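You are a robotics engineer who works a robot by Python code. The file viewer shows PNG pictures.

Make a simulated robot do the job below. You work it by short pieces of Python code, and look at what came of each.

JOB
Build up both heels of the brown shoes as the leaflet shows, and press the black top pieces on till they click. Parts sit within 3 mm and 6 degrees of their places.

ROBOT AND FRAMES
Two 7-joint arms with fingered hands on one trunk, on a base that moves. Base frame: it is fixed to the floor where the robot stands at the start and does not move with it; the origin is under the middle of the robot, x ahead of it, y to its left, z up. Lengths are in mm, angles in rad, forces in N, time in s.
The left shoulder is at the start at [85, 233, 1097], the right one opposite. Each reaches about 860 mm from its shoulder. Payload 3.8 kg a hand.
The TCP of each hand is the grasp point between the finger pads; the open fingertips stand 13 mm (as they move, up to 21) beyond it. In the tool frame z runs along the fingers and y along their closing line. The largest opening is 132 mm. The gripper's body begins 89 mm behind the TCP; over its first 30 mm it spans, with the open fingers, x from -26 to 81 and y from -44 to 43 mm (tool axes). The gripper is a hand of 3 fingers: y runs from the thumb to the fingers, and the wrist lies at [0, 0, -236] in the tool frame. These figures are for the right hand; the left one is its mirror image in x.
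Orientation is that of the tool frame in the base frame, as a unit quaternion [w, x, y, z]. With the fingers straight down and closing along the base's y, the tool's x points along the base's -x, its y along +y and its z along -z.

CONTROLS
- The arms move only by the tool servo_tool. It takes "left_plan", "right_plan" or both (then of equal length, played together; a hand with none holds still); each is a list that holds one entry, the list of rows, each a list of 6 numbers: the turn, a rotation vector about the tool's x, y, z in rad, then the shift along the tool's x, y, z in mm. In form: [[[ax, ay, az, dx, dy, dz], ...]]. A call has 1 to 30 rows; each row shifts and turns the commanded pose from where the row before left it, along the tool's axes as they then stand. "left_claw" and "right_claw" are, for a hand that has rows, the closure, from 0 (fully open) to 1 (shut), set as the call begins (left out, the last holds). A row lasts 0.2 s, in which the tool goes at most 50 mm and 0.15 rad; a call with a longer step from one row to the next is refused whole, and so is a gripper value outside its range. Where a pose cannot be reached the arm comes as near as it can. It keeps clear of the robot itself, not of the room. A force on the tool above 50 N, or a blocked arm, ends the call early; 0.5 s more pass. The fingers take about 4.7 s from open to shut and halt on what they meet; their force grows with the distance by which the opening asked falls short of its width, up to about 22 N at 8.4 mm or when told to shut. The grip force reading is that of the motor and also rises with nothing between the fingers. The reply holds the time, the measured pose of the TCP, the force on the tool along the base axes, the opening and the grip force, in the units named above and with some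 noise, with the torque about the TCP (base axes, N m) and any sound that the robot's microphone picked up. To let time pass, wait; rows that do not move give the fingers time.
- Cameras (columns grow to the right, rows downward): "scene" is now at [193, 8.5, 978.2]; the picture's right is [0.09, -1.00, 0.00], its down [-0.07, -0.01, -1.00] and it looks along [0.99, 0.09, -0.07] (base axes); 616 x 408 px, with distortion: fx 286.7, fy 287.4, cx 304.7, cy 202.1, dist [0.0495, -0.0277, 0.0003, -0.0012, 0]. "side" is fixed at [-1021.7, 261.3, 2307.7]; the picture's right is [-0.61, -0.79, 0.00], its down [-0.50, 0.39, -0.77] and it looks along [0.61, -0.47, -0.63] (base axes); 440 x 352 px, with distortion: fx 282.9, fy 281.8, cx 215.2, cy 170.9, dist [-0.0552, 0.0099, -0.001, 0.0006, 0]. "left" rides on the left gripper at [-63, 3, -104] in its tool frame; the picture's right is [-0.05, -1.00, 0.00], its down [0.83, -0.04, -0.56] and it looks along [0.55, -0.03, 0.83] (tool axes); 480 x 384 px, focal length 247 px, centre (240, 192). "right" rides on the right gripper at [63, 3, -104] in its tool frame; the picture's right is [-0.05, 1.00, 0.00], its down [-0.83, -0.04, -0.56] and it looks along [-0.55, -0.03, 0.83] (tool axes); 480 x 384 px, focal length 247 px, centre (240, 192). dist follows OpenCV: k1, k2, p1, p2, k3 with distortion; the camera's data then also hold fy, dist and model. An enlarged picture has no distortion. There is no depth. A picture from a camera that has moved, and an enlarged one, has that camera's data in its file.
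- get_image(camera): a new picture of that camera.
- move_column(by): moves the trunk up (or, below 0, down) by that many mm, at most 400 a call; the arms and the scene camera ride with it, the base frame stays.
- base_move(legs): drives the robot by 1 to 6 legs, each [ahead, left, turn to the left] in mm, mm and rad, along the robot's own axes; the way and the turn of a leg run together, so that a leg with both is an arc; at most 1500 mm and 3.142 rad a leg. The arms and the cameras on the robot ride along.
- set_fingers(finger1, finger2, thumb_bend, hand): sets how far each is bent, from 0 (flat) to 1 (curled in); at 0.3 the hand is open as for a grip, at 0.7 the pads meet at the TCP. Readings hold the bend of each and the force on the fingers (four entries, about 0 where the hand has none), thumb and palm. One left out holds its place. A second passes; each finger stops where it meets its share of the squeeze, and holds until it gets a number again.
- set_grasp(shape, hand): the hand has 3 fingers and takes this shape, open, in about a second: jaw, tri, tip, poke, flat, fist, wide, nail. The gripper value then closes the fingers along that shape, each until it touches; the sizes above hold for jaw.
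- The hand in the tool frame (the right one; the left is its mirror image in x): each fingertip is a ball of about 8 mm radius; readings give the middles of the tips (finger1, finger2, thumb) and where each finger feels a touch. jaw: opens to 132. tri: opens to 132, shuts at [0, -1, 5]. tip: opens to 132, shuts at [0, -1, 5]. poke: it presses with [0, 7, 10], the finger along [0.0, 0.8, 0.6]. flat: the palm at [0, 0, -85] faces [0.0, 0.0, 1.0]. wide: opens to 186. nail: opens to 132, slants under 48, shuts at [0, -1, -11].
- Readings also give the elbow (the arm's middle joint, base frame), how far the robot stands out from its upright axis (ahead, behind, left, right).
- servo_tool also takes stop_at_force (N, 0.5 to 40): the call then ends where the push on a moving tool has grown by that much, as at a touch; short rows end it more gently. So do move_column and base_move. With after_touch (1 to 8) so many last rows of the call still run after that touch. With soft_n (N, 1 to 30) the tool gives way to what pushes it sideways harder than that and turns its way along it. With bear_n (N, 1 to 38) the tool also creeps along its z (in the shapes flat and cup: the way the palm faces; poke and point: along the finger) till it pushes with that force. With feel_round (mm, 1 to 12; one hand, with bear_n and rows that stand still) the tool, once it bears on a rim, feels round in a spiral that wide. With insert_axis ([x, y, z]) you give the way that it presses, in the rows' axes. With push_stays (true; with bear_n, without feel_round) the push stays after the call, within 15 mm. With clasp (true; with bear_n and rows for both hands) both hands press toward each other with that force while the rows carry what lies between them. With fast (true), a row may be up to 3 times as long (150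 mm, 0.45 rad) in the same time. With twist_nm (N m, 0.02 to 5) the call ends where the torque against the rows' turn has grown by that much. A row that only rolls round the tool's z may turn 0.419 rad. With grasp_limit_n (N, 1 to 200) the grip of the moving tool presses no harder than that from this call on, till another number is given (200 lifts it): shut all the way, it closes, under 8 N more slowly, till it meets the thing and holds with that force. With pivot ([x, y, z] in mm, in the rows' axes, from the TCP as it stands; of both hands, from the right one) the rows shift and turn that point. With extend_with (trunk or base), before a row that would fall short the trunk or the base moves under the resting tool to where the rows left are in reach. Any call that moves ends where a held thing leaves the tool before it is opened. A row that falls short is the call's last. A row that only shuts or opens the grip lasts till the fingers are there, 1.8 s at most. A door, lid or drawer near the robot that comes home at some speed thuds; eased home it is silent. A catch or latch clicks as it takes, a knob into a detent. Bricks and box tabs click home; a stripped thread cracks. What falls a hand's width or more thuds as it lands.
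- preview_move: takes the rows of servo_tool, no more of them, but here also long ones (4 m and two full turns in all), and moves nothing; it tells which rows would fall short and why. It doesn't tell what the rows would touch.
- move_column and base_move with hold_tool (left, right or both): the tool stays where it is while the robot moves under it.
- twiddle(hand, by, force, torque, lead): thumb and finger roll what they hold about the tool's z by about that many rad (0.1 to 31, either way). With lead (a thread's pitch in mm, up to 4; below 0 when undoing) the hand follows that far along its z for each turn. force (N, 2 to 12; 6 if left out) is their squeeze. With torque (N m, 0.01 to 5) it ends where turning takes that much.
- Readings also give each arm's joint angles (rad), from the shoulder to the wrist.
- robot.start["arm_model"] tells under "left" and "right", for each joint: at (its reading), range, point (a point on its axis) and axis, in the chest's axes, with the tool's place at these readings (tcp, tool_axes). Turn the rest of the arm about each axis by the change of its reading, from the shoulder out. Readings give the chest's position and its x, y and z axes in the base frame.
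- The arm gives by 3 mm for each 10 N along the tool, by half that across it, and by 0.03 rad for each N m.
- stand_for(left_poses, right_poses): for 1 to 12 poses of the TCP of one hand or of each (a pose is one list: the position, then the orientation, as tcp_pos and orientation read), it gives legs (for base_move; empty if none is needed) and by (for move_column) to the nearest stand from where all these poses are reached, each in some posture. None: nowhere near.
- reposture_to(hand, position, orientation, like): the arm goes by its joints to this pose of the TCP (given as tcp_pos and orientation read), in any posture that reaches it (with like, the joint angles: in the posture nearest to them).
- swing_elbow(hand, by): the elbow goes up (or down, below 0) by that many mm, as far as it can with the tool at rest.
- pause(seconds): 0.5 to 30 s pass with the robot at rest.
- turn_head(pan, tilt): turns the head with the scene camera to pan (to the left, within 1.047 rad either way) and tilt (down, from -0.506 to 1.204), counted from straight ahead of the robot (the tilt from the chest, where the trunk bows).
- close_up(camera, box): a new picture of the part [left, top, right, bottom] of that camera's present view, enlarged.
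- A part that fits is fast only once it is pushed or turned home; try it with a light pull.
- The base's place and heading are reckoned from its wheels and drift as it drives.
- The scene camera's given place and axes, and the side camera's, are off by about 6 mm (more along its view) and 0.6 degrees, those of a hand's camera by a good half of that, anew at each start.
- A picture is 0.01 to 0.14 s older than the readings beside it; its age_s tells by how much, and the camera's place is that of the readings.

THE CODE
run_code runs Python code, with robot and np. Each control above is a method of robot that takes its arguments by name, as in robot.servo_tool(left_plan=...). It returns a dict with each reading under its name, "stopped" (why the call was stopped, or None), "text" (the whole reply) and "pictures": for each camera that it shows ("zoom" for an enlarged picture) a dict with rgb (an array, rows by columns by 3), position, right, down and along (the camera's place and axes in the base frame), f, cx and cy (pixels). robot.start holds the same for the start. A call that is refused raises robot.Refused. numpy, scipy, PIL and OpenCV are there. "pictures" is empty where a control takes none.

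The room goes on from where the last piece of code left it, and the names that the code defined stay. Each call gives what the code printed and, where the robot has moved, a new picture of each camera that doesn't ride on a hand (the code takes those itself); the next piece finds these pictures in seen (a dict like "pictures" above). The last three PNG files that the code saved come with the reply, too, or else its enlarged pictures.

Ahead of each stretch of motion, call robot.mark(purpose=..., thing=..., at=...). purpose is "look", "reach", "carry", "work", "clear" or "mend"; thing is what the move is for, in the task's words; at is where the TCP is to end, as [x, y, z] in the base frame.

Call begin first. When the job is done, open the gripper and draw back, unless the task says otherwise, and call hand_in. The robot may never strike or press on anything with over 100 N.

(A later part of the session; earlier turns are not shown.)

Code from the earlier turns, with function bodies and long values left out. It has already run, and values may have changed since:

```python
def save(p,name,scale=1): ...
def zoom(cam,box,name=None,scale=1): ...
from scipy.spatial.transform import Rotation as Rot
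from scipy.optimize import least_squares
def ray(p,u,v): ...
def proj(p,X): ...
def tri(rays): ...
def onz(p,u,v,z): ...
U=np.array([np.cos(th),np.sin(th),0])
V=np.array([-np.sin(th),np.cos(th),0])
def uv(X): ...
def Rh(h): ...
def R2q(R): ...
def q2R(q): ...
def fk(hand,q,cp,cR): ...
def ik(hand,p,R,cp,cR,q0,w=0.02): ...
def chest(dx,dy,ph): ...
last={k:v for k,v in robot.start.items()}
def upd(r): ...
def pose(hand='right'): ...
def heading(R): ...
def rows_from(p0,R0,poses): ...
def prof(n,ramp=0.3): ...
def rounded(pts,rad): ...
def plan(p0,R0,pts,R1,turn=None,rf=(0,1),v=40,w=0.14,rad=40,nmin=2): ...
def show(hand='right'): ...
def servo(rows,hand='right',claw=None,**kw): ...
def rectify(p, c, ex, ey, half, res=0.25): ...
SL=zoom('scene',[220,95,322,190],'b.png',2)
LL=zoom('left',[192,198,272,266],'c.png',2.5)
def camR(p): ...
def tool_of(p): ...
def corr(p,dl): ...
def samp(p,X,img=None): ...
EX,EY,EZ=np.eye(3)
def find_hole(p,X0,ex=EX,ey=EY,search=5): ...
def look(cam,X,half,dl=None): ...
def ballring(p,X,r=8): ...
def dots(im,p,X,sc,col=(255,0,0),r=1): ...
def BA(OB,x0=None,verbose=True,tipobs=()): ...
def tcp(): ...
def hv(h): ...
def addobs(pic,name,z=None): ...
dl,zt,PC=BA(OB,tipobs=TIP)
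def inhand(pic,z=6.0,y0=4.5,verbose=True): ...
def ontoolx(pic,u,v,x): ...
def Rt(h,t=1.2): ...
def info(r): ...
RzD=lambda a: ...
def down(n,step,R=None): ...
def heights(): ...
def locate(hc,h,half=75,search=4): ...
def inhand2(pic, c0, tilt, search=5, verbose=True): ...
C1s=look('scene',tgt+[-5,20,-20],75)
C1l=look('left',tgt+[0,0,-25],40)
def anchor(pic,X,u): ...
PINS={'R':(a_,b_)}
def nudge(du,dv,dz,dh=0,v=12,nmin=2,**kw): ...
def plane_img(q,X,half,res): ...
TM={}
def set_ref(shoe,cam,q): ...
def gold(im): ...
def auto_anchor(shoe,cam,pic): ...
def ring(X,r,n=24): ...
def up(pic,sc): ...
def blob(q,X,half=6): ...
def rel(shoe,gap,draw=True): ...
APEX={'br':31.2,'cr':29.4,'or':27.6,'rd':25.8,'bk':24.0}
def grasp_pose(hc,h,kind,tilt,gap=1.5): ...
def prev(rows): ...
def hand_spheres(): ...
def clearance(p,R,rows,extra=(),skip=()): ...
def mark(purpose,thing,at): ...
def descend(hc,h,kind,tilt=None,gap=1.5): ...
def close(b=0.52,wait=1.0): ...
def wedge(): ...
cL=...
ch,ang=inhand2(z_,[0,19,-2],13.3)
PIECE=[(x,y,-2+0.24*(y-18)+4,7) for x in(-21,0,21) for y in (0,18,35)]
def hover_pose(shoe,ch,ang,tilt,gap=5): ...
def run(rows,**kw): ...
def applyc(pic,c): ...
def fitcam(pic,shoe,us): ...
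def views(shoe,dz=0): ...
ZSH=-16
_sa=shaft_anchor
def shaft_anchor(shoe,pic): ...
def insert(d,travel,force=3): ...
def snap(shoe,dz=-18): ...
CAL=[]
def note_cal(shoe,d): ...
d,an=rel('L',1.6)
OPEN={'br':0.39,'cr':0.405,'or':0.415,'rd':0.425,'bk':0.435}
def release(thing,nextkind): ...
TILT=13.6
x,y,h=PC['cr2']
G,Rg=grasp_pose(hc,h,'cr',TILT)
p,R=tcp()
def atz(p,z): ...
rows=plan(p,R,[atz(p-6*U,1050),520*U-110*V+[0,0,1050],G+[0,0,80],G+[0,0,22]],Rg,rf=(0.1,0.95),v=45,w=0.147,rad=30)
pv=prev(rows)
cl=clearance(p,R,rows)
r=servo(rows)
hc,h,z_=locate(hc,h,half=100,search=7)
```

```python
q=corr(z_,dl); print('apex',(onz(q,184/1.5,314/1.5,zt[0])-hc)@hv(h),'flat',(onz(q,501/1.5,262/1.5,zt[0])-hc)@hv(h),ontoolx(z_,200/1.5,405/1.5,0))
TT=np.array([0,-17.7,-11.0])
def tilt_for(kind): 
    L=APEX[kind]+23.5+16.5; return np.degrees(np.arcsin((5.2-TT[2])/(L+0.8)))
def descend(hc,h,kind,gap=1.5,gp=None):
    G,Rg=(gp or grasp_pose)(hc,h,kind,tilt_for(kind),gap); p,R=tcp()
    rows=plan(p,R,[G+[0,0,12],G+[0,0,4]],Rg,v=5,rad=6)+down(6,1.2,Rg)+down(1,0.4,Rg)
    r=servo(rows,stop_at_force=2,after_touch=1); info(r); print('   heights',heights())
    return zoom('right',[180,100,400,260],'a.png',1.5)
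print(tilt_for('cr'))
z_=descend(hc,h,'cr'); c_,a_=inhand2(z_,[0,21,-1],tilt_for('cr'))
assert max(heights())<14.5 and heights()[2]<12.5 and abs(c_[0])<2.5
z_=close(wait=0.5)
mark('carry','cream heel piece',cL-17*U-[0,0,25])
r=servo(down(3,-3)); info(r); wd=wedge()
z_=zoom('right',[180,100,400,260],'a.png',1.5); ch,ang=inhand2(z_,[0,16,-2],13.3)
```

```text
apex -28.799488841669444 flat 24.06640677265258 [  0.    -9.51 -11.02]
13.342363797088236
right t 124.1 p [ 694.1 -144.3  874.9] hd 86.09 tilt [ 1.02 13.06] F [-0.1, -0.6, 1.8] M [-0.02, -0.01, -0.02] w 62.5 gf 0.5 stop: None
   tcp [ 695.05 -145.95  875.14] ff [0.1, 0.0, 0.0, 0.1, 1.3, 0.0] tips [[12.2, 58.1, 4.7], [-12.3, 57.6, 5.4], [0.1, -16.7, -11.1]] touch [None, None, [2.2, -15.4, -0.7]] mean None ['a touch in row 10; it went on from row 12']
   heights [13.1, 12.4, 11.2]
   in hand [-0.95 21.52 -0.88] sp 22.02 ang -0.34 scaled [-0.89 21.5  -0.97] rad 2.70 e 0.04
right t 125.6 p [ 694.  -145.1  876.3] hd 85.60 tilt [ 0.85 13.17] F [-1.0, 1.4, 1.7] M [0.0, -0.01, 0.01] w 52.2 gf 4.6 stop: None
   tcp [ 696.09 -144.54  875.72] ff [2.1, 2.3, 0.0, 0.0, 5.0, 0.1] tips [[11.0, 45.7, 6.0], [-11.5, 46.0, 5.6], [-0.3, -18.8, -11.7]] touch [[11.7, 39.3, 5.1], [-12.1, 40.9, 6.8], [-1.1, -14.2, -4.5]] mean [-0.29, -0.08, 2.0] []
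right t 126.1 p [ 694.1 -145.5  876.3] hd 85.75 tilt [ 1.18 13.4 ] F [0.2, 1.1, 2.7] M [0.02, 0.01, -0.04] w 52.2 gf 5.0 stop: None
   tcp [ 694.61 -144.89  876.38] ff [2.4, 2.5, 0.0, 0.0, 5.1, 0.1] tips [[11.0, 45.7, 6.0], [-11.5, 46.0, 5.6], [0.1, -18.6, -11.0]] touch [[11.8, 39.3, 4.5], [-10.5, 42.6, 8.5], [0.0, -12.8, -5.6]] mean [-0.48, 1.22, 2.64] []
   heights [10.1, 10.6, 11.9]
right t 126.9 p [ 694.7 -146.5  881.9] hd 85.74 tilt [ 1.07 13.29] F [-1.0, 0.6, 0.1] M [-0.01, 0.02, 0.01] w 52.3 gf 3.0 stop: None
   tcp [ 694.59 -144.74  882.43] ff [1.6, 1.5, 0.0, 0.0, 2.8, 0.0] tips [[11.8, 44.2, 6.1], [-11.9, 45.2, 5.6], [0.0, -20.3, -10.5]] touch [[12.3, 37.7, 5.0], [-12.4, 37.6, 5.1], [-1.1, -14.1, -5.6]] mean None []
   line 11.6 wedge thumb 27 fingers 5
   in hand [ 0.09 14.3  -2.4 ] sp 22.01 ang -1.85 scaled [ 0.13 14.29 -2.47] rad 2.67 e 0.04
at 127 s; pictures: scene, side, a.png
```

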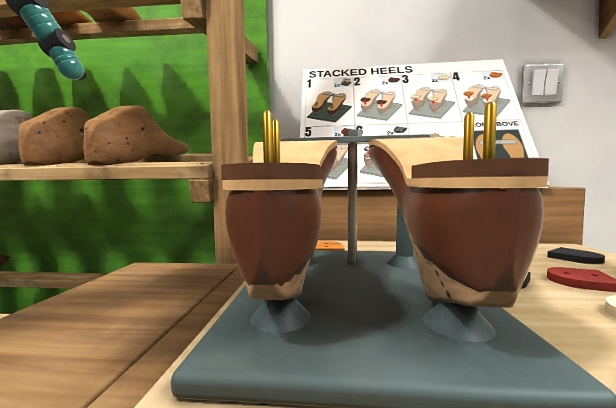

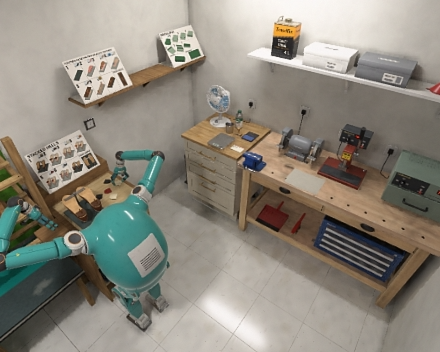

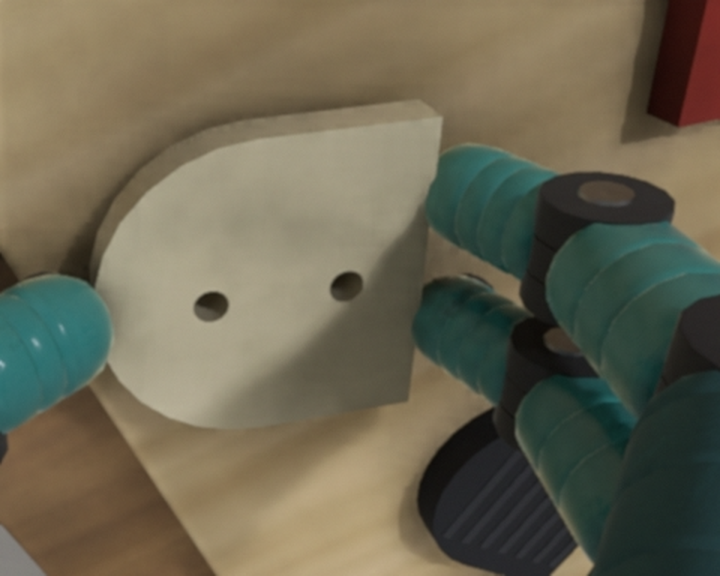

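```python
for i in range(2):
    r=upd(robot.pause(seconds=0.5)); info(r); wedge()
z_=zoom('right',[180,100,400,260]); ch,ang=inhand2(z_,[0,14.3,-2.4],12.8)
z2=zoom('right',[175,160,255,224],'a.png',1.5)
```

```text
tcp [ 694.72 -144.6   882.55] ff [1.6, 1.5, 0.0, 0.0, 2.8, 0.1] tips [[11.8, 44.2, 6.1], [-11.9, 45.2, 5.6], [0.0, -20.3, -10.5]] touch [[12.0, 38.1, 4.9], [-12.0, 37.4, 4.4], [-0.9, -14.2, -4.9]] mean [-0.11, 0.18, -0.21] []
   line 10.4 wedge thumb 32 fingers 1
   tcp [ 694.47 -144.91  883.72] ff [1.6, 1.5, 0.0, 0.0, 2.8, 0.1] tips [[11.8, 44.2, 6.1], [-11.9, 45.2, 5.6], [0.0, -20.3, -10.5]] touch [[12.1, 38.2, 4.9], [-12.2, 38.0, 5.2], [-1.4, -13.4, -4.6]] mean [0.02, 0.15, 0.09] []
   line 10.6 wedge thumb 30 fingers 4
   in hand [ 0.14 14.18 -2.43] sp 21.96 ang -1.65 scaled [ 0.01 14.2  -2.22] rad 2.66 e 0.04
at 128 s; pictures: scene, side, a.png
```

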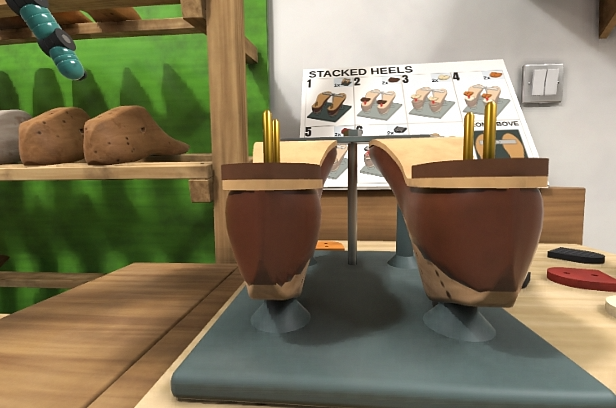

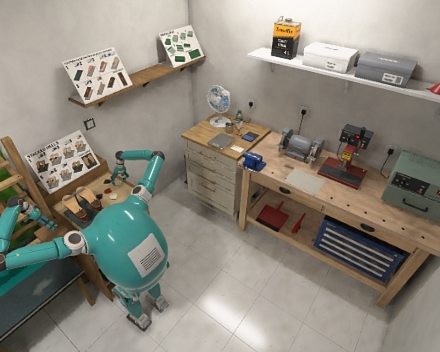

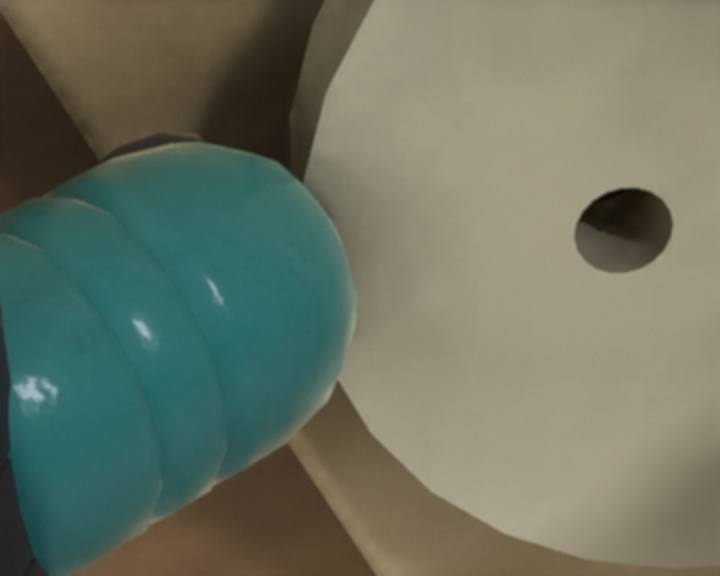

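```python
p,R=tcp(); mark('mend','cream heel piece',atz(p,875))
rows=[[np.radians(-0.6),0,0]+[float(x) for x in R.T@[0,0,-2]]]*2+down(7,1.0)
r=servo(rows,pivot=[0,45,6],stop_at_force=6); info(r); print(heights())
z2=zoom('right',[175,160,255,224],'a.png',1.5)
```

```text
right t 130.1 p [ 694.4 -145.1  877. ] hd 85.73 tilt [ 1.1  14.17] F [-0.5, -0.3, 1.5] M [-0.03, -0.04, -0.01] w 52.2 gf 4.4 stop: stopped in row 8 (right hand): the force on the tool changed by as much as was asked; the commanded pose now lies on the row's line, as far along as the tool got
   tcp [ 695.28 -144.31  878.1 ] ff [2.0, 1.8, 0.0, 0.1, 4.6, 0.0] tips [[11.8, 44.2, 6.1], [-11.9, 45.2, 5.6], [0.0, -20.3, -10.5]] touch [[11.9, 38.3, 5.8], [-11.7, 37.9, 5.2], [0.8, -14.8, -6.8]] mean None ["stopped in row 8 (right hand): the force on the tool changed by as much as was asked; the commanded pose now lies on the row's line, as far along as the tool got"]
[12.2, 13.0, 12.3]
at 130 s; pictures: scene, side, a.png
```

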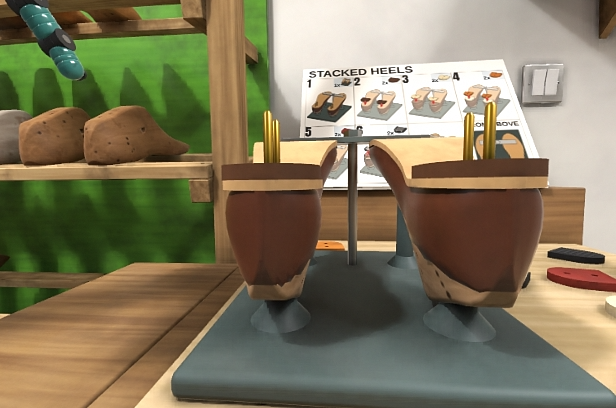

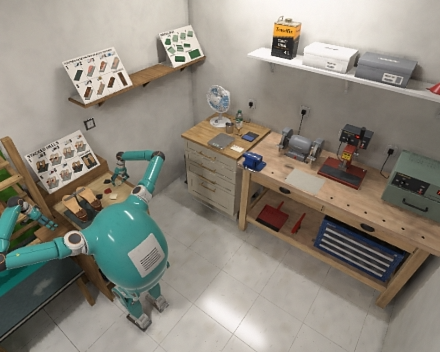

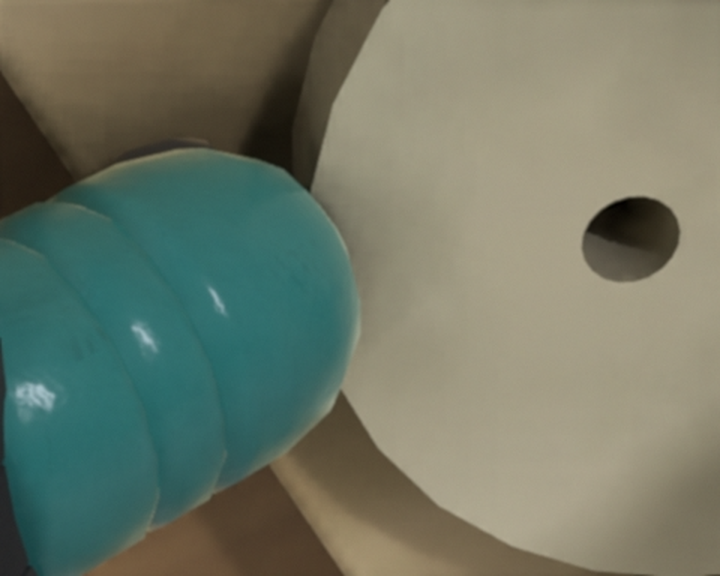

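```python
r=upd(robot.set_fingers(finger1=0.445,finger2=0.445,hand='right')); show(); info(r)
R=tcp()[1]
r=servo([[np.radians(0.3),0,0]+[float(x) for x in R.T@[0,0,-1.2]]]+down(2,1.0),pivot=[0,-20,-10]); info(r); print(heights())
z2=zoom('right',[175,160,255,224],'b.png',1.5)
```

```text
right t 131.0 p [ 694.4 -145.3  876.6] hd 85.71 tilt [ 0.99 14.3 ] F [-0.6, 0.4, 1.0] M [0.01, -0.01, 0.01] w 57.7 gf 0.7 stop: None
   tcp [ 695.24 -144.59  877.78] ff [0.0, 0.1, 0.1, 0.0, 0.8, 0.1] tips [[11.1, 51.9, 6.3], [-12.1, 50.4, 6.0], [0.4, -19.0, -10.7]] touch [None, None, [-0.3, -17.8, 0.4]] mean [0.18, -0.42, 1.03] []
right t 131.8 p [ 693.3 -145.2  875.7] hd 85.75 tilt [ 1.21 14.17] F [-0.1, -1.4, 4.6] M [-0.06, 0.0, -0.01] w 56.4 gf 2.7 stop: None
   tcp [ 694.75 -145.03  875.11] ff [0.1, 0.0, 0.0, 0.1, 4.3, 0.0] tips [[11.9, 50.6, 6.2], [-12.1, 49.7, 6.2], [0.1, -17.5, -11.7]] touch [None, None, [0.5, -17.1, -1.1]] mean None []
[10.8, 10.6, 11.2]
at 132 s; pictures: scene, side, b.png
```

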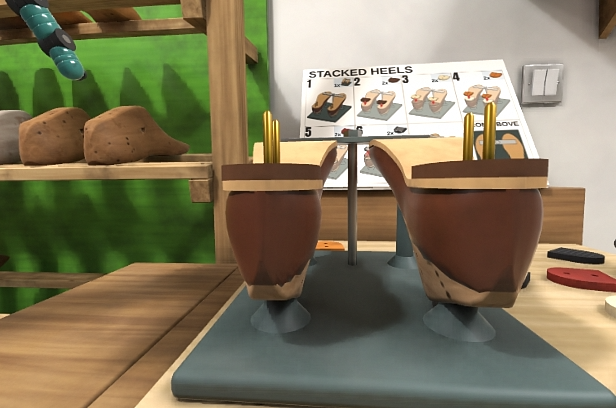

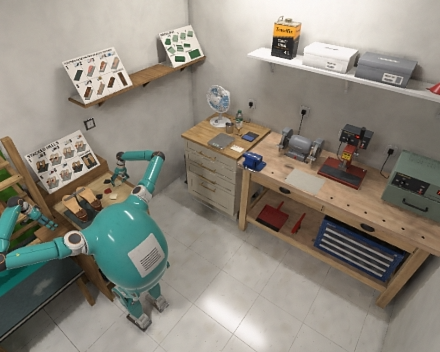

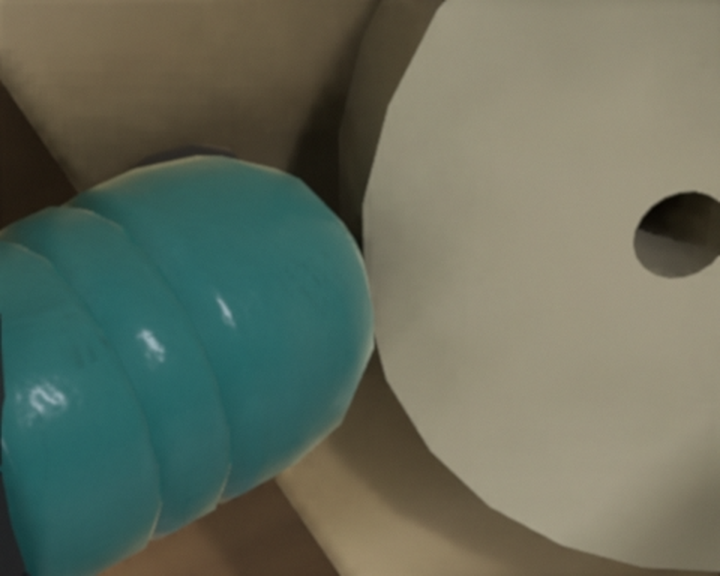

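```python
z_=close(wait=0)
z2=zoom('right',[175,160,255,224],'b.png',1.5)
mark('carry','cream heel piece',cL-17*U-[0,0,25])
r=servo(down(3,-3.5)); info(r); wd=wedge()
z_=zoom('right',[180,100,400,260],'a.png',1.5); ch,ang=inhand2(z_,[0,15,-2],13)
z2=zoom('right',[175,160,255,224],'c.png',1.5)
```

```text
right t 132.7 p [ 694.2 -145.4  876.4] hd 85.75 tilt [ 1.21 14.17] F [-1.2, -0.4, 5.3] M [-0.1, -0.02, -0.02] w 51.8 gf 7.0 stop: None
   tcp [ 694.77 -144.49  875.21] ff [2.4, 2.3, 0.0, 0.0, 9.6, 0.1] tips [[12.4, 44.5, 5.8], [-11.8, 43.2, 5.8], [-0.6, -18.6, -11.0]] touch [[10.6, 37.9, 5.0], [-11.4, 38.4, 5.1], [-0.1, -16.2, -4.2]] mean [-0.99, -1.23, 5.02] []
   heights [9.8, 9.5, 10.3]
right t 133.8 p [ 694.6 -144.8  883.7] hd 85.71 tilt [ 0.99 14.3 ] F [1.4, -0.3, 0.2] M [0.0, 0.01, 0.03] w 52.2 gf 3.0 stop: None
   tcp [ 695.95 -145.58  882.79] ff [1.2, 1.3, 0.0, 0.1, 2.3, 0.1] tips [[12.3, 42.9, 6.0], [-11.5, 43.0, 4.9], [0.0, -22.5, -8.7]] touch [[10.2, 35.9, 5.2], [-11.6, 36.3, 5.0], [-0.8, -15.6, -5.1]] mean None []
   line 11.2 wedge thumb 16 fingers 8
   in hand [ 0.74 12.19 -2.65] sp 21.82 ang -1.22 scaled [ 0.19 12.25 -1.75] rad 2.64 e 0.04
at 134 s; pictures: scene, side, b.png, a.png, c.png
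```

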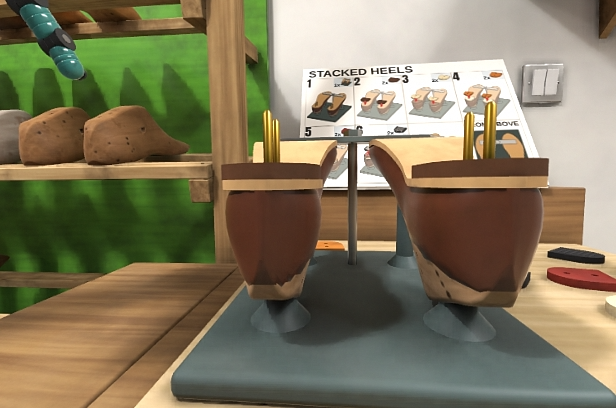

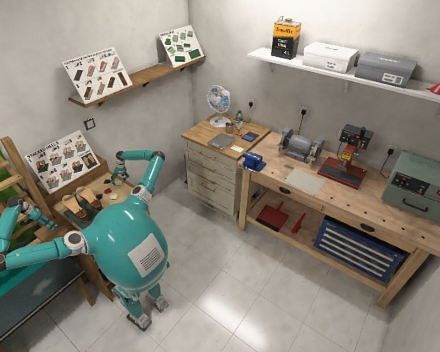

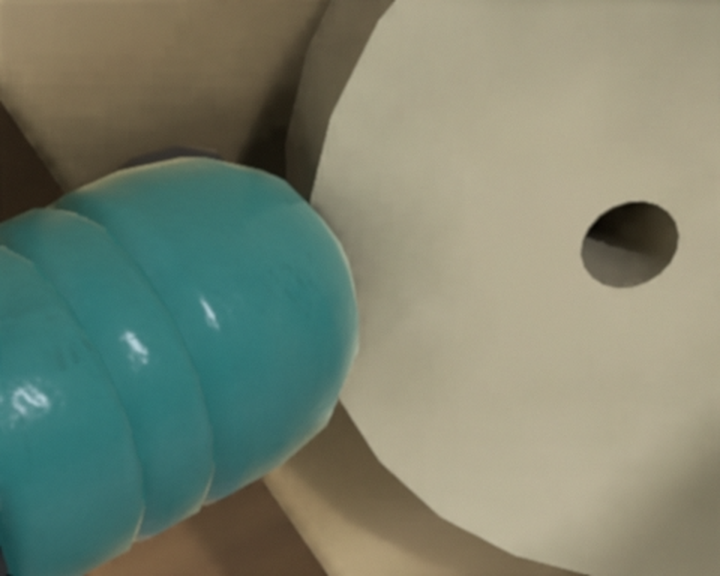

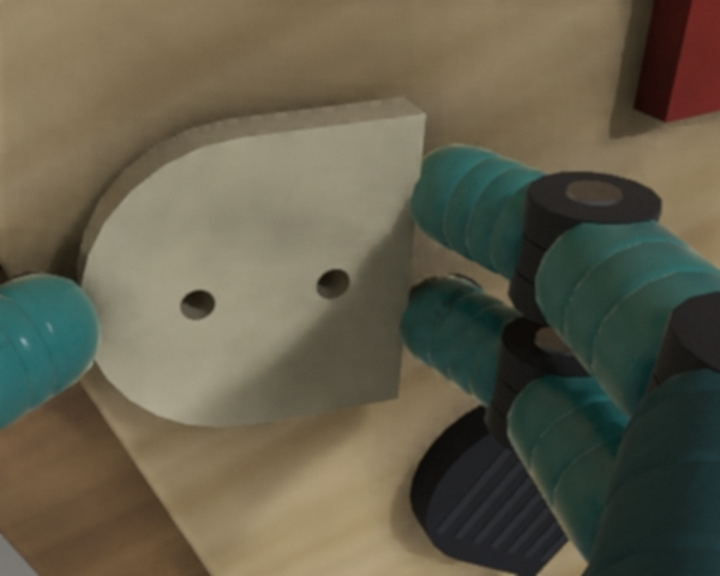

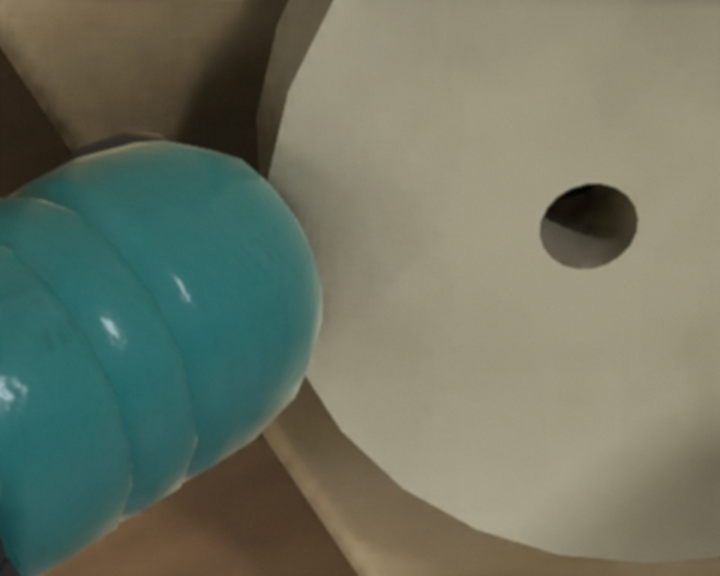

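```python
ch,ang=inhand2(z_,[0,12.2,-2],11.5)
CALO={'L':np.array([-2.5,1.15,0.2]),'R':np.array([-2.3,0.0,1.0])}
def hover_pose(shoe,ch,ang,tilt,gap=4.5,flip=False):
    Rg=Rt(14.7-ang+(180 if flip else 0),tilt); e=CALO[shoe]
    return sum(PINS[shoe])/2+e[0]*U+e[1]*V+[0,0,gap+8+e[2]]-Rg@ch,Rg
def here():
    (pa,Ra),(pb,Rb)=tcp(),pose(); return (pa+pb)/2,Ra
T,Rg=hover_pose('L',ch,ang,11.5)
p,R=here()
rows=plan(p,R,[p+30*V+[0,0,50],520*U-120*V+[0,0,1050],T+[0,0,28],T],Rg,rf=(0.03,0.88),v=26,w=0.14,rad=45)
pv=prev(rows); cl=clearance(p,R,rows,PIECE); print(len(rows),pv,cl)
assert pv.startswith('every') and all(v[0]>10 for k,v in cl.items() if k[0]!='L')
r=run(rows); info(r); wedge()
d,an=rel('L',4.5); note_cal('L',d)
```

```text
in hand [ 0.34 12.21 -2.  ] sp 21.79 ang -0.28 scaled [-0.31 12.28 -0.94] rad 2.66 e 0.03
26 every row is in reach
right fingertips at the last pose, as now bent (base frame): [[472.0, 219.0, 1026.0], [478.0, 196.0, 1026.0], [411.0, 190.0, 1028.0]] {'Lheel': (32, 25, (-21, 35, 6)), 'Rstack': (26, 19, (-21, 18, 2)), 'Lstack': (-3, 25, (-21, 35, 6)), 'Rfore': (21, 13, (12, 60, 5)), 'Lfore': (23, 25, (12, 60, 5))}
right t 134.5 p [ 692.5 -138.   895.3] hd 85.73 tilt [ 1.1 14.3] F [0.9, 0.0, 0.4] M [-0.02, -0.03, -0.04] w 48.0 gf 0.1 stop: stopped in row 3 (right hand): the held thing left the tool; the commanded pose is now the measured one
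   tcp [ 692.72 -138.86  894.67] ff [0.0, 0.0, 0.0, 0.1, 0.1, 0.0] tips [[11.4, 40.1, 6.7], [-11.6, 39.9, 5.4], [-0.2, -20.6, -10.0]] touch None mean None ['stopped in row 3 (right hand): the held thing left the tool; the commanded pose is now the measured one']
   touch missing None
   anchor scene shift 0.00 -0.50 score 0.98 0.99
   shaft shift [0.93 1.08]
   hole rel [-6.6  -1.46  5.06] r 2.43 2.71 e 0.79 0.76
   hole rel [4.2  5.84 7.21] r 2.20 2.77 e 0.64 0.69
   REL [-1.2   2.19  6.13] yaw 19.02 pitch 5.59
   reading minus true [ 152.26 -380.83 -129.26]
at 134 s; pictures: scene, side, b.png, c.png
```

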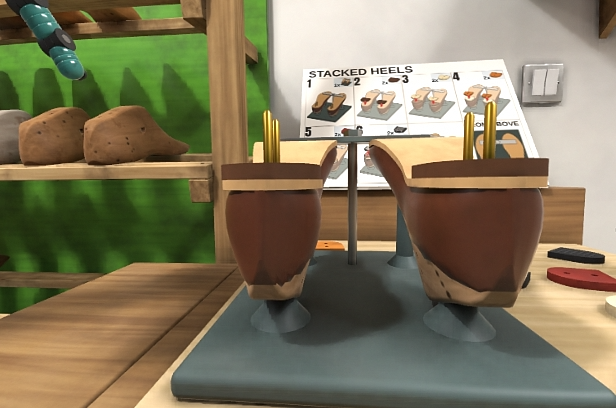

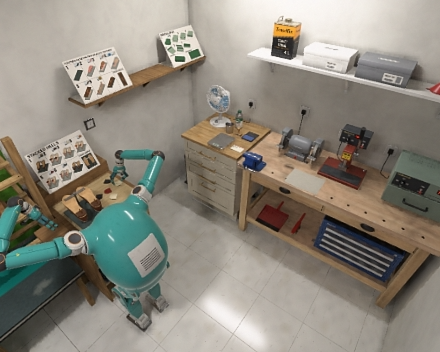

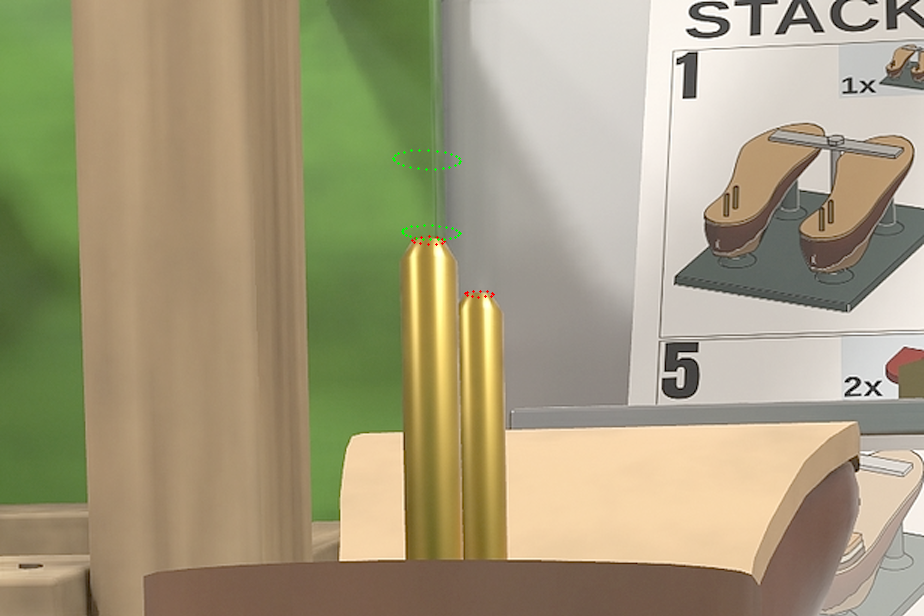

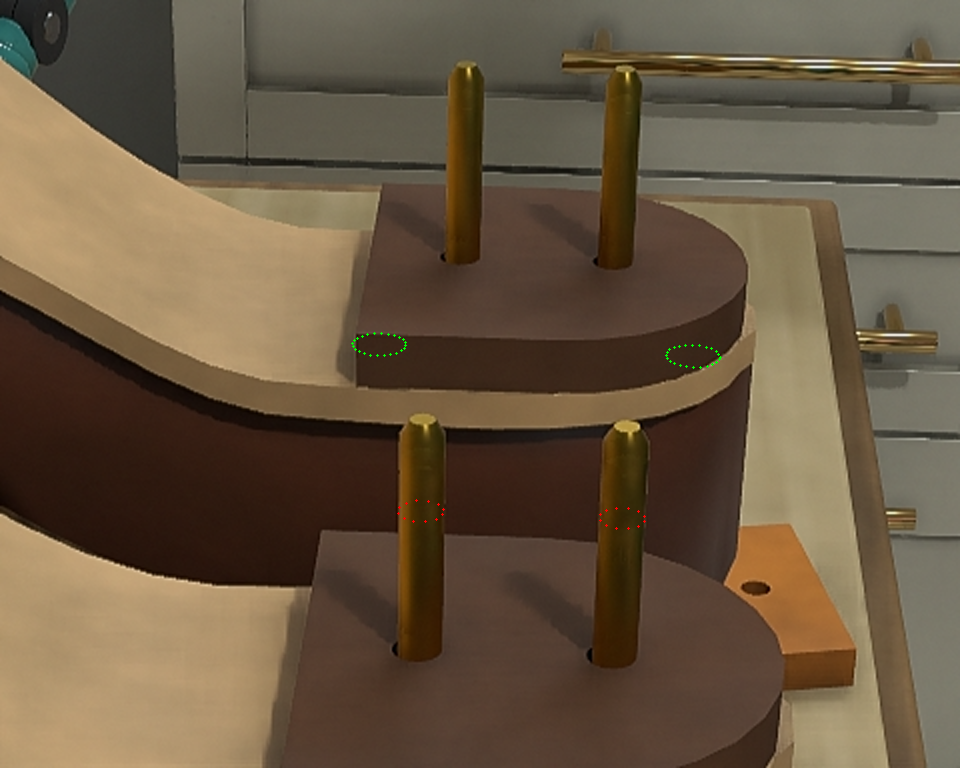

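```python
CAL.pop()
g=robot.get_image(camera='right')['pictures']['right']; save(g,'a.png',2)
z_=look('left',tcp()[0]+[0,0,30],40); save(up(z_,2)[::-1,::-1].copy(),'c.png')
```

```text
at 134 s; pictures: a.png, c.png
```

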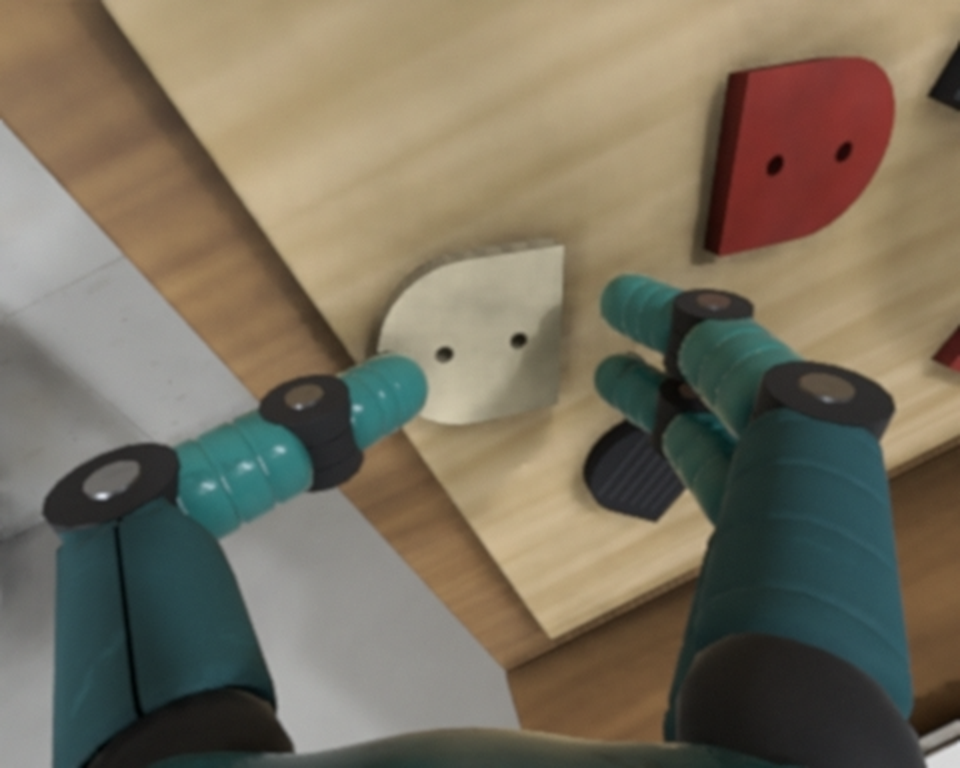

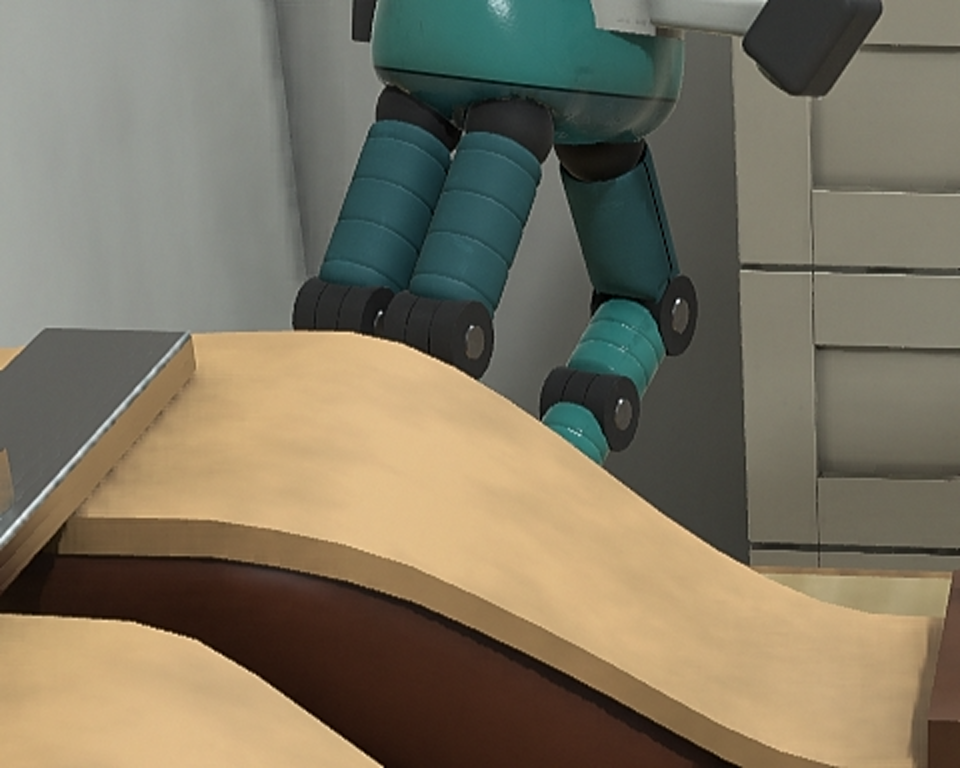

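```python
p,R=tcp(); mark('mend','cream heel piece',atz(p,875))
r=servo(down(2,-3.5)+[[0]*6]*2,claw=1-55/132); info(r); print(last['right_bend'])
g55=robot.get_image(camera='right')['pictures']['right']; save(g55,'a.png',2)
r=servo([[0]*6]*2,claw=1-48/132); info(r); print(last['right_bend'])
g48=robot.get_image(camera='right')['pictures']['right']; save(g48,'b.png',2)
```

```text
right t 135.7 p [ 692.4 -138.3  900.9] hd 85.73 tilt [ 1.1 14.3] F [0.4, -0.3, 0.5] M [0.02, -0.03, 0.0] w 57.7 gf 6.2 stop: None
   tcp [ 692.15 -135.88  901.76] ff [0.0, 0.1, 0.0, 0.1, 0.0, 0.1] tips [[11.3, 35.1, -4.4], [-11.5, 34.7, -4.2], [0.2, -37.3, -5.2]] touch None mean [-0.27, 0.21, -0.18] []
[0.55, 0.55, 0.42]
right t 137.0 p [ 692.4 -138.2  900.8] hd 85.71 tilt [ 0.99 14.3 ] F [-0.1, 0.3, -0.7] M [-0.04, -0.02, -0.02] w 48.8 gf 0.0 stop: None
   tcp [ 692.13 -135.86  901.65] ff [0.0, 0.0, 0.0, 0.1, 0.0, 0.0] tips [[11.9, 31.3, -11.5], [-11.8, 31.8, -10.7], [-0.2, -32.9, -11.0]] touch None mean [-0.09, 0.09, 0.05] []
[0.59, 0.59, 0.42]
at 137 s; pictures: scene, side, a.png, b.png
```

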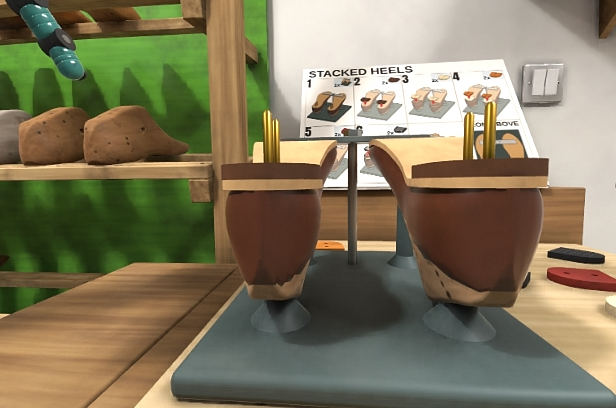

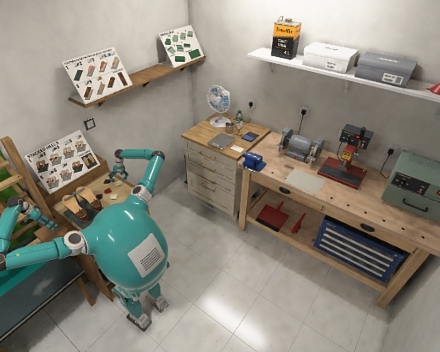

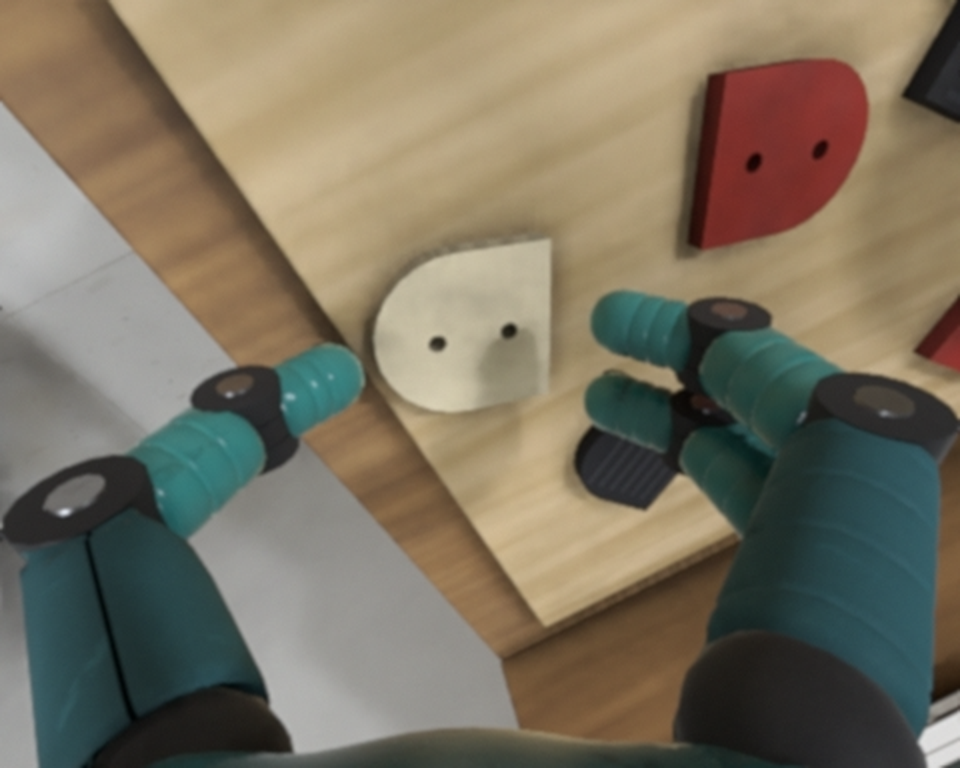

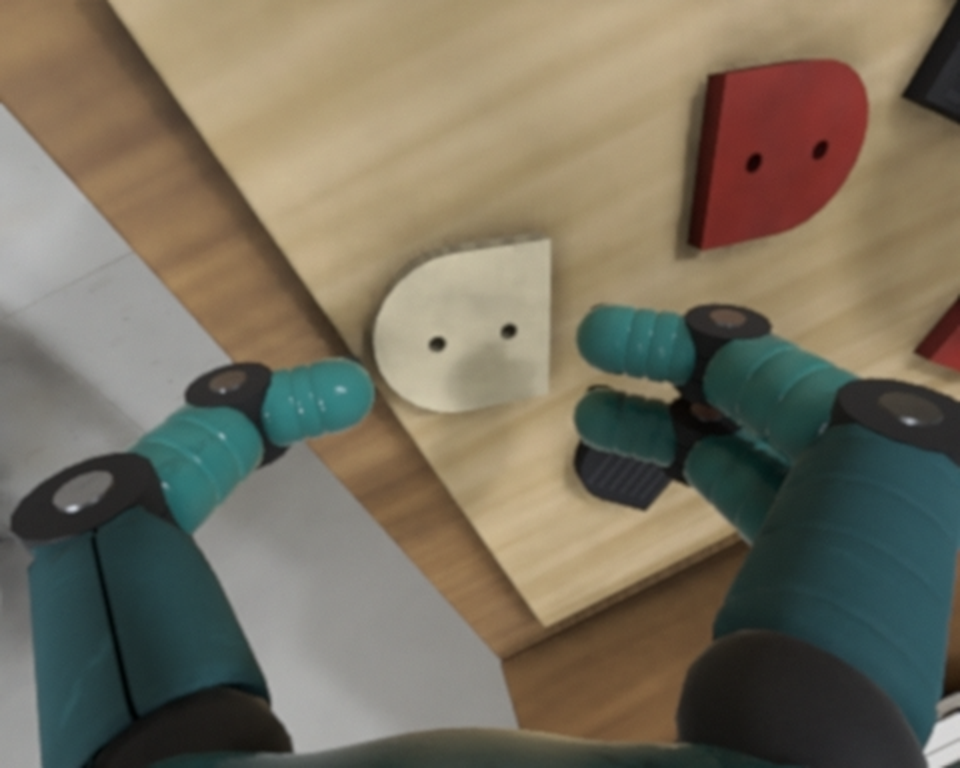

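```python
for pic,fj,fj2,tj,tj2,ft,tt in((g55,(727,309),(884,402),(235,385),(75,494),(34.9,-4.3),(-37.3,-5.2)),(g48,(727,317),(911,408),(228,381),(83,490),(31.5,-11.1),(-32.9,-11))):
    a=ontoolx(pic,fj[0]/2,fj[1]/2,21); b=ontoolx(pic,tj[0]/2,tj[1]/2,9.5)
    print(a,ontoolx(pic,fj2[0]/2,fj2[1]/2,22),'slant',np.degrees(np.arctan2(a[1]-ft[0],ft[1]-a[2])),'| thumb',b,ontoolx(pic,tj2[0]/2,tj2[1]/2,10.5),np.degrees(np.arctan2(tt[0]-b[1],tt[1]-b[2])))
q=corr(g48,dl); f=onz(q,509/2,331/2,zt[0]); r_=onz(q,437/2,344/2,zt[0]); hc=(f+r_)/2; h=np.degrees(np.arctan2(*(f-r_)[1::-1]))
hc,h,z_=locate(hc,h); print(uv(hc),'apex',uv(hc-29*hv(h)),'edge',[uv(onz(q,a/2,b/2,873.4)) for a,b in ((200,130),(330,316),(450,488))])
```

```text
[ 21.    52.11 -18.61] [ 22.    59.75 -52.64] slant 50.26076207001636 | thumb [  9.5  -51.73 -19.49] [ 10.5  -64.48 -51.85] 45.277124456210764
[ 21.    50.67 -22.08] [ 22.    62.32 -54.29] slant 60.198015013659 | thumb [  9.5  -54.05 -17.68] [ 10.5  -63.72 -51.  ] 72.46026859090615
   piece [ 696.09 -131.61  881.41] sp 21.96 hd 86.14 r 2.72 2.74 e 0.02 0.03
[ 636.69 -310.62  881.41] apex [ 627.17 -338.02  881.41] edge [array([ 561.47, -344.47,  873.4 ]), array([ 613.45, -344.25,  873.4 ]), array([ 695.51, -343.97,  873.4 ])]
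at 137 s; pictures: 500_zoom.png
```

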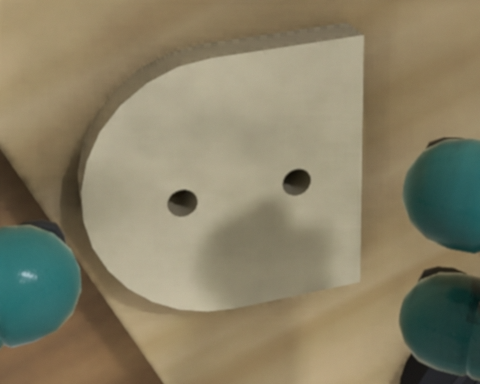

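```python
APEX={'br':31.2,'cr':29.0,'or':27.0,'rd':25.0,'bk':23.0}; FLAT=23.9
def nail_pose(hc,h,kind,flip=False):
    c=hc+(FLAT-APEX[kind])/2*hv(h); hh=h+(180 if flip else 0); c=c+0.5*hv(hh); c[2]=876; return c,Rh(hh)
G,Rg=nail_pose(hc,h,'cr'); p,R=here()
r=servo(plan(p,R,[G+[0,0,15]],Rg,v=8,w=0.08),claw=1-59/132); info(r)
hc,h,z_=locate(hc,h)
G,Rg=nail_pose(hc,h,'cr'); p,R=tcp(); print(G-p)
r=servo(plan(p,R,[G+[0,0,10],G+[0,0,5]],Rg,v=4,rad=4)+down(6,1.2,Rg),stop_at_force=2); info(r); print(heights())
z_=zoom('right',[130,100,350,260],'a.png',1.5); inhand2(z_,[0,2,-2],0)
```

```text
right t 138.3 p [ 696.3 -135.5  893.3] hd 86.33 tilt [0.01 0.23] F [0.2, 0.6, -0.9] M [-0.02, 0.02, 0.02] w 58.2 gf 0.1 stop: None
   tcp [ 696.32 -135.21  893.75] ff [0.0, 0.0, 0.0, 0.0, 0.1, 0.0] tips [[12.1, 37.3, -3.4], [-11.4, 38.5, -2.7], [0.1, -38.9, -4.2]] touch None mean None []
   piece [ 697.22 -133.88  881.41] sp 22.24 hd 86.39 r 2.78 2.78 e 0.03 0.03
[  0.77  -0.71 -17.75]
right t 140.4 p [ 696.8 -136.2  878.6] hd 86.33 tilt [0.01 0.23] F [0.2, 0.4, 0.9] M [0.05, 0.0, 0.0] w 58.2 gf 0.1 stop: stopped in row 8 (right hand): the force on the tool changed by as much as was asked; the commanded pose now lies on the row's line, as far along as the tool got
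   tcp [ 696.87 -135.34  877.26] ff [0.2, 0.4, 0.0, 0.0, 0.1, 0.0] tips [[12.1, 37.3, -3.4], [-11.4, 38.5, -2.7], [0.1, -38.9, -4.2]] touch None mean None ["stopped in row 8 (right hand): the force on the tool changed by as much as was asked; the commanded pose now lies on the row's line, as far along as the tool got"]
[9.8, 9.1, 10.5]
   in hand [-0.13  2.11 -2.  ] sp 22.24 ang 0.03 scaled [ 0.58  2.14 -3.16] rad 2.74 e 0.03
at 140 s; pictures: scene, side, a.png
```

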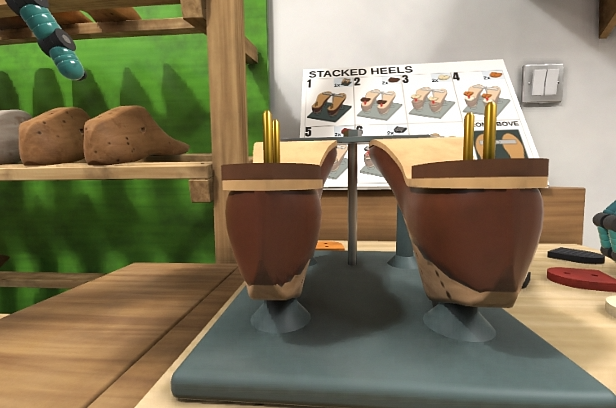

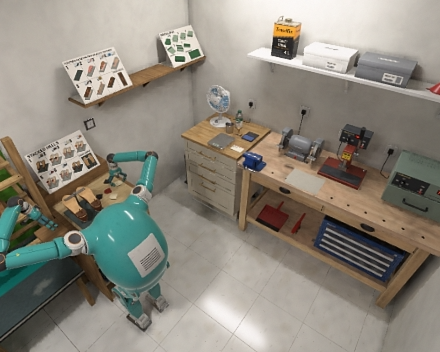

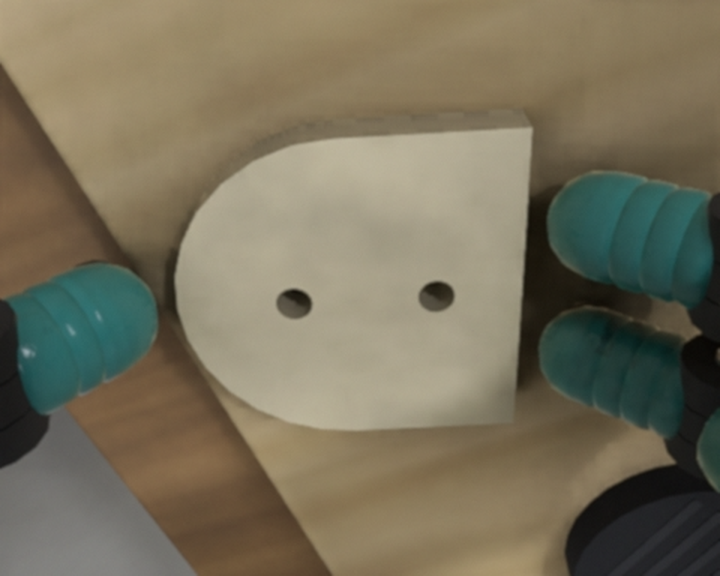

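```python
r=servo(down(3,1.8),claw=1-54/132); info(r); print(heights())
z_=zoom('right',[130,100,350,260],'a.png',1.5); inhand2(z_,[0,2,-7],0)
```

```text
right t 141.3 p [ 695.8 -136.7  876.3] hd 86.22 tilt [0.13 0.45] F [-0.5, -2.6, 6.9] M [0.28, 0.01, 0.04] w 56.8 gf 7.8 stop: None
   tcp [ 696.71 -135.88  876.8 ] ff [5.2, 2.5, 0.1, 0.0, 6.0, 0.0] tips [[12.1, 34.5, -4.9], [-11.8, 33.7, -4.8], [-0.2, -36.6, -6.5]] touch [[12.3, 32.3, 4.2], [-10.9, 32.2, 4.0], [5.1, -35.5, 3.8]] mean None []
[11.0, 11.0, 12.1]
   in hand [ 1.96  2.35 -7.  ] sp 21.59 ang -0.42 scaled [ 0.74  2.3  -5.06] rad 2.66 e 0.03
at 141 s; pictures: scene, side, a.png
```

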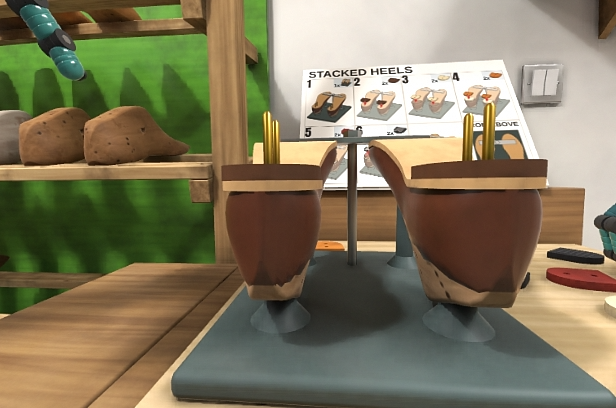

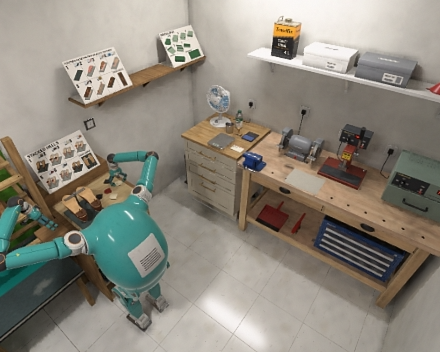

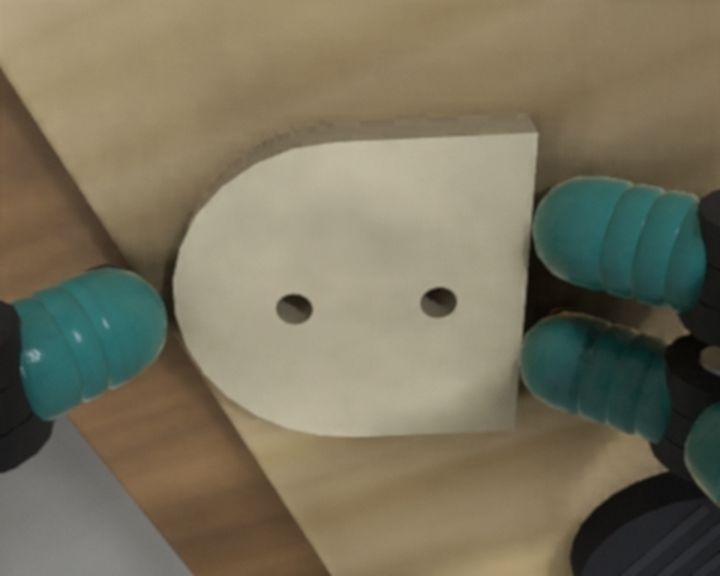

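```python
r=servo([[0]*6]*2,claw=1,grasp_limit_n=14); info(r); print(heights())
z_=zoom('right',[130,100,350,260],'a.png',1.5); inhand2(z_,[0,2,-7],0)
```

```text
right t 142.1 p [ 698.6 -138.2  874.5] hd 86.22 tilt [0.12 0.11] F [0.0, -5.7, 5.3] M [0.12, 0.01, 0.05] w 55.3 gf 14.1 stop: None
   tcp [ 696.23 -137.98  874.38] ff [5.5, 3.0, 0.0, 0.0, 11.0, 0.0] tips [[11.7, 31.3, -6.2], [-11.5, 30.5, -5.8], [-0.5, -36.3, -6.7]] touch [[12.0, 26.6, 0.8], [-11.0, 24.2, -0.7], [4.1, -32.3, 2.3]] mean [-0.16, -4.23, 6.55] []
[9.8, 9.4, 10.0]
   in hand [ 1.95 -0.11 -7.  ] sp 21.78 ang -2.13 scaled [ 1.3  -0.16 -5.97] rad 2.69 e 0.03
at 142 s; pictures: scene, side, a.png
```

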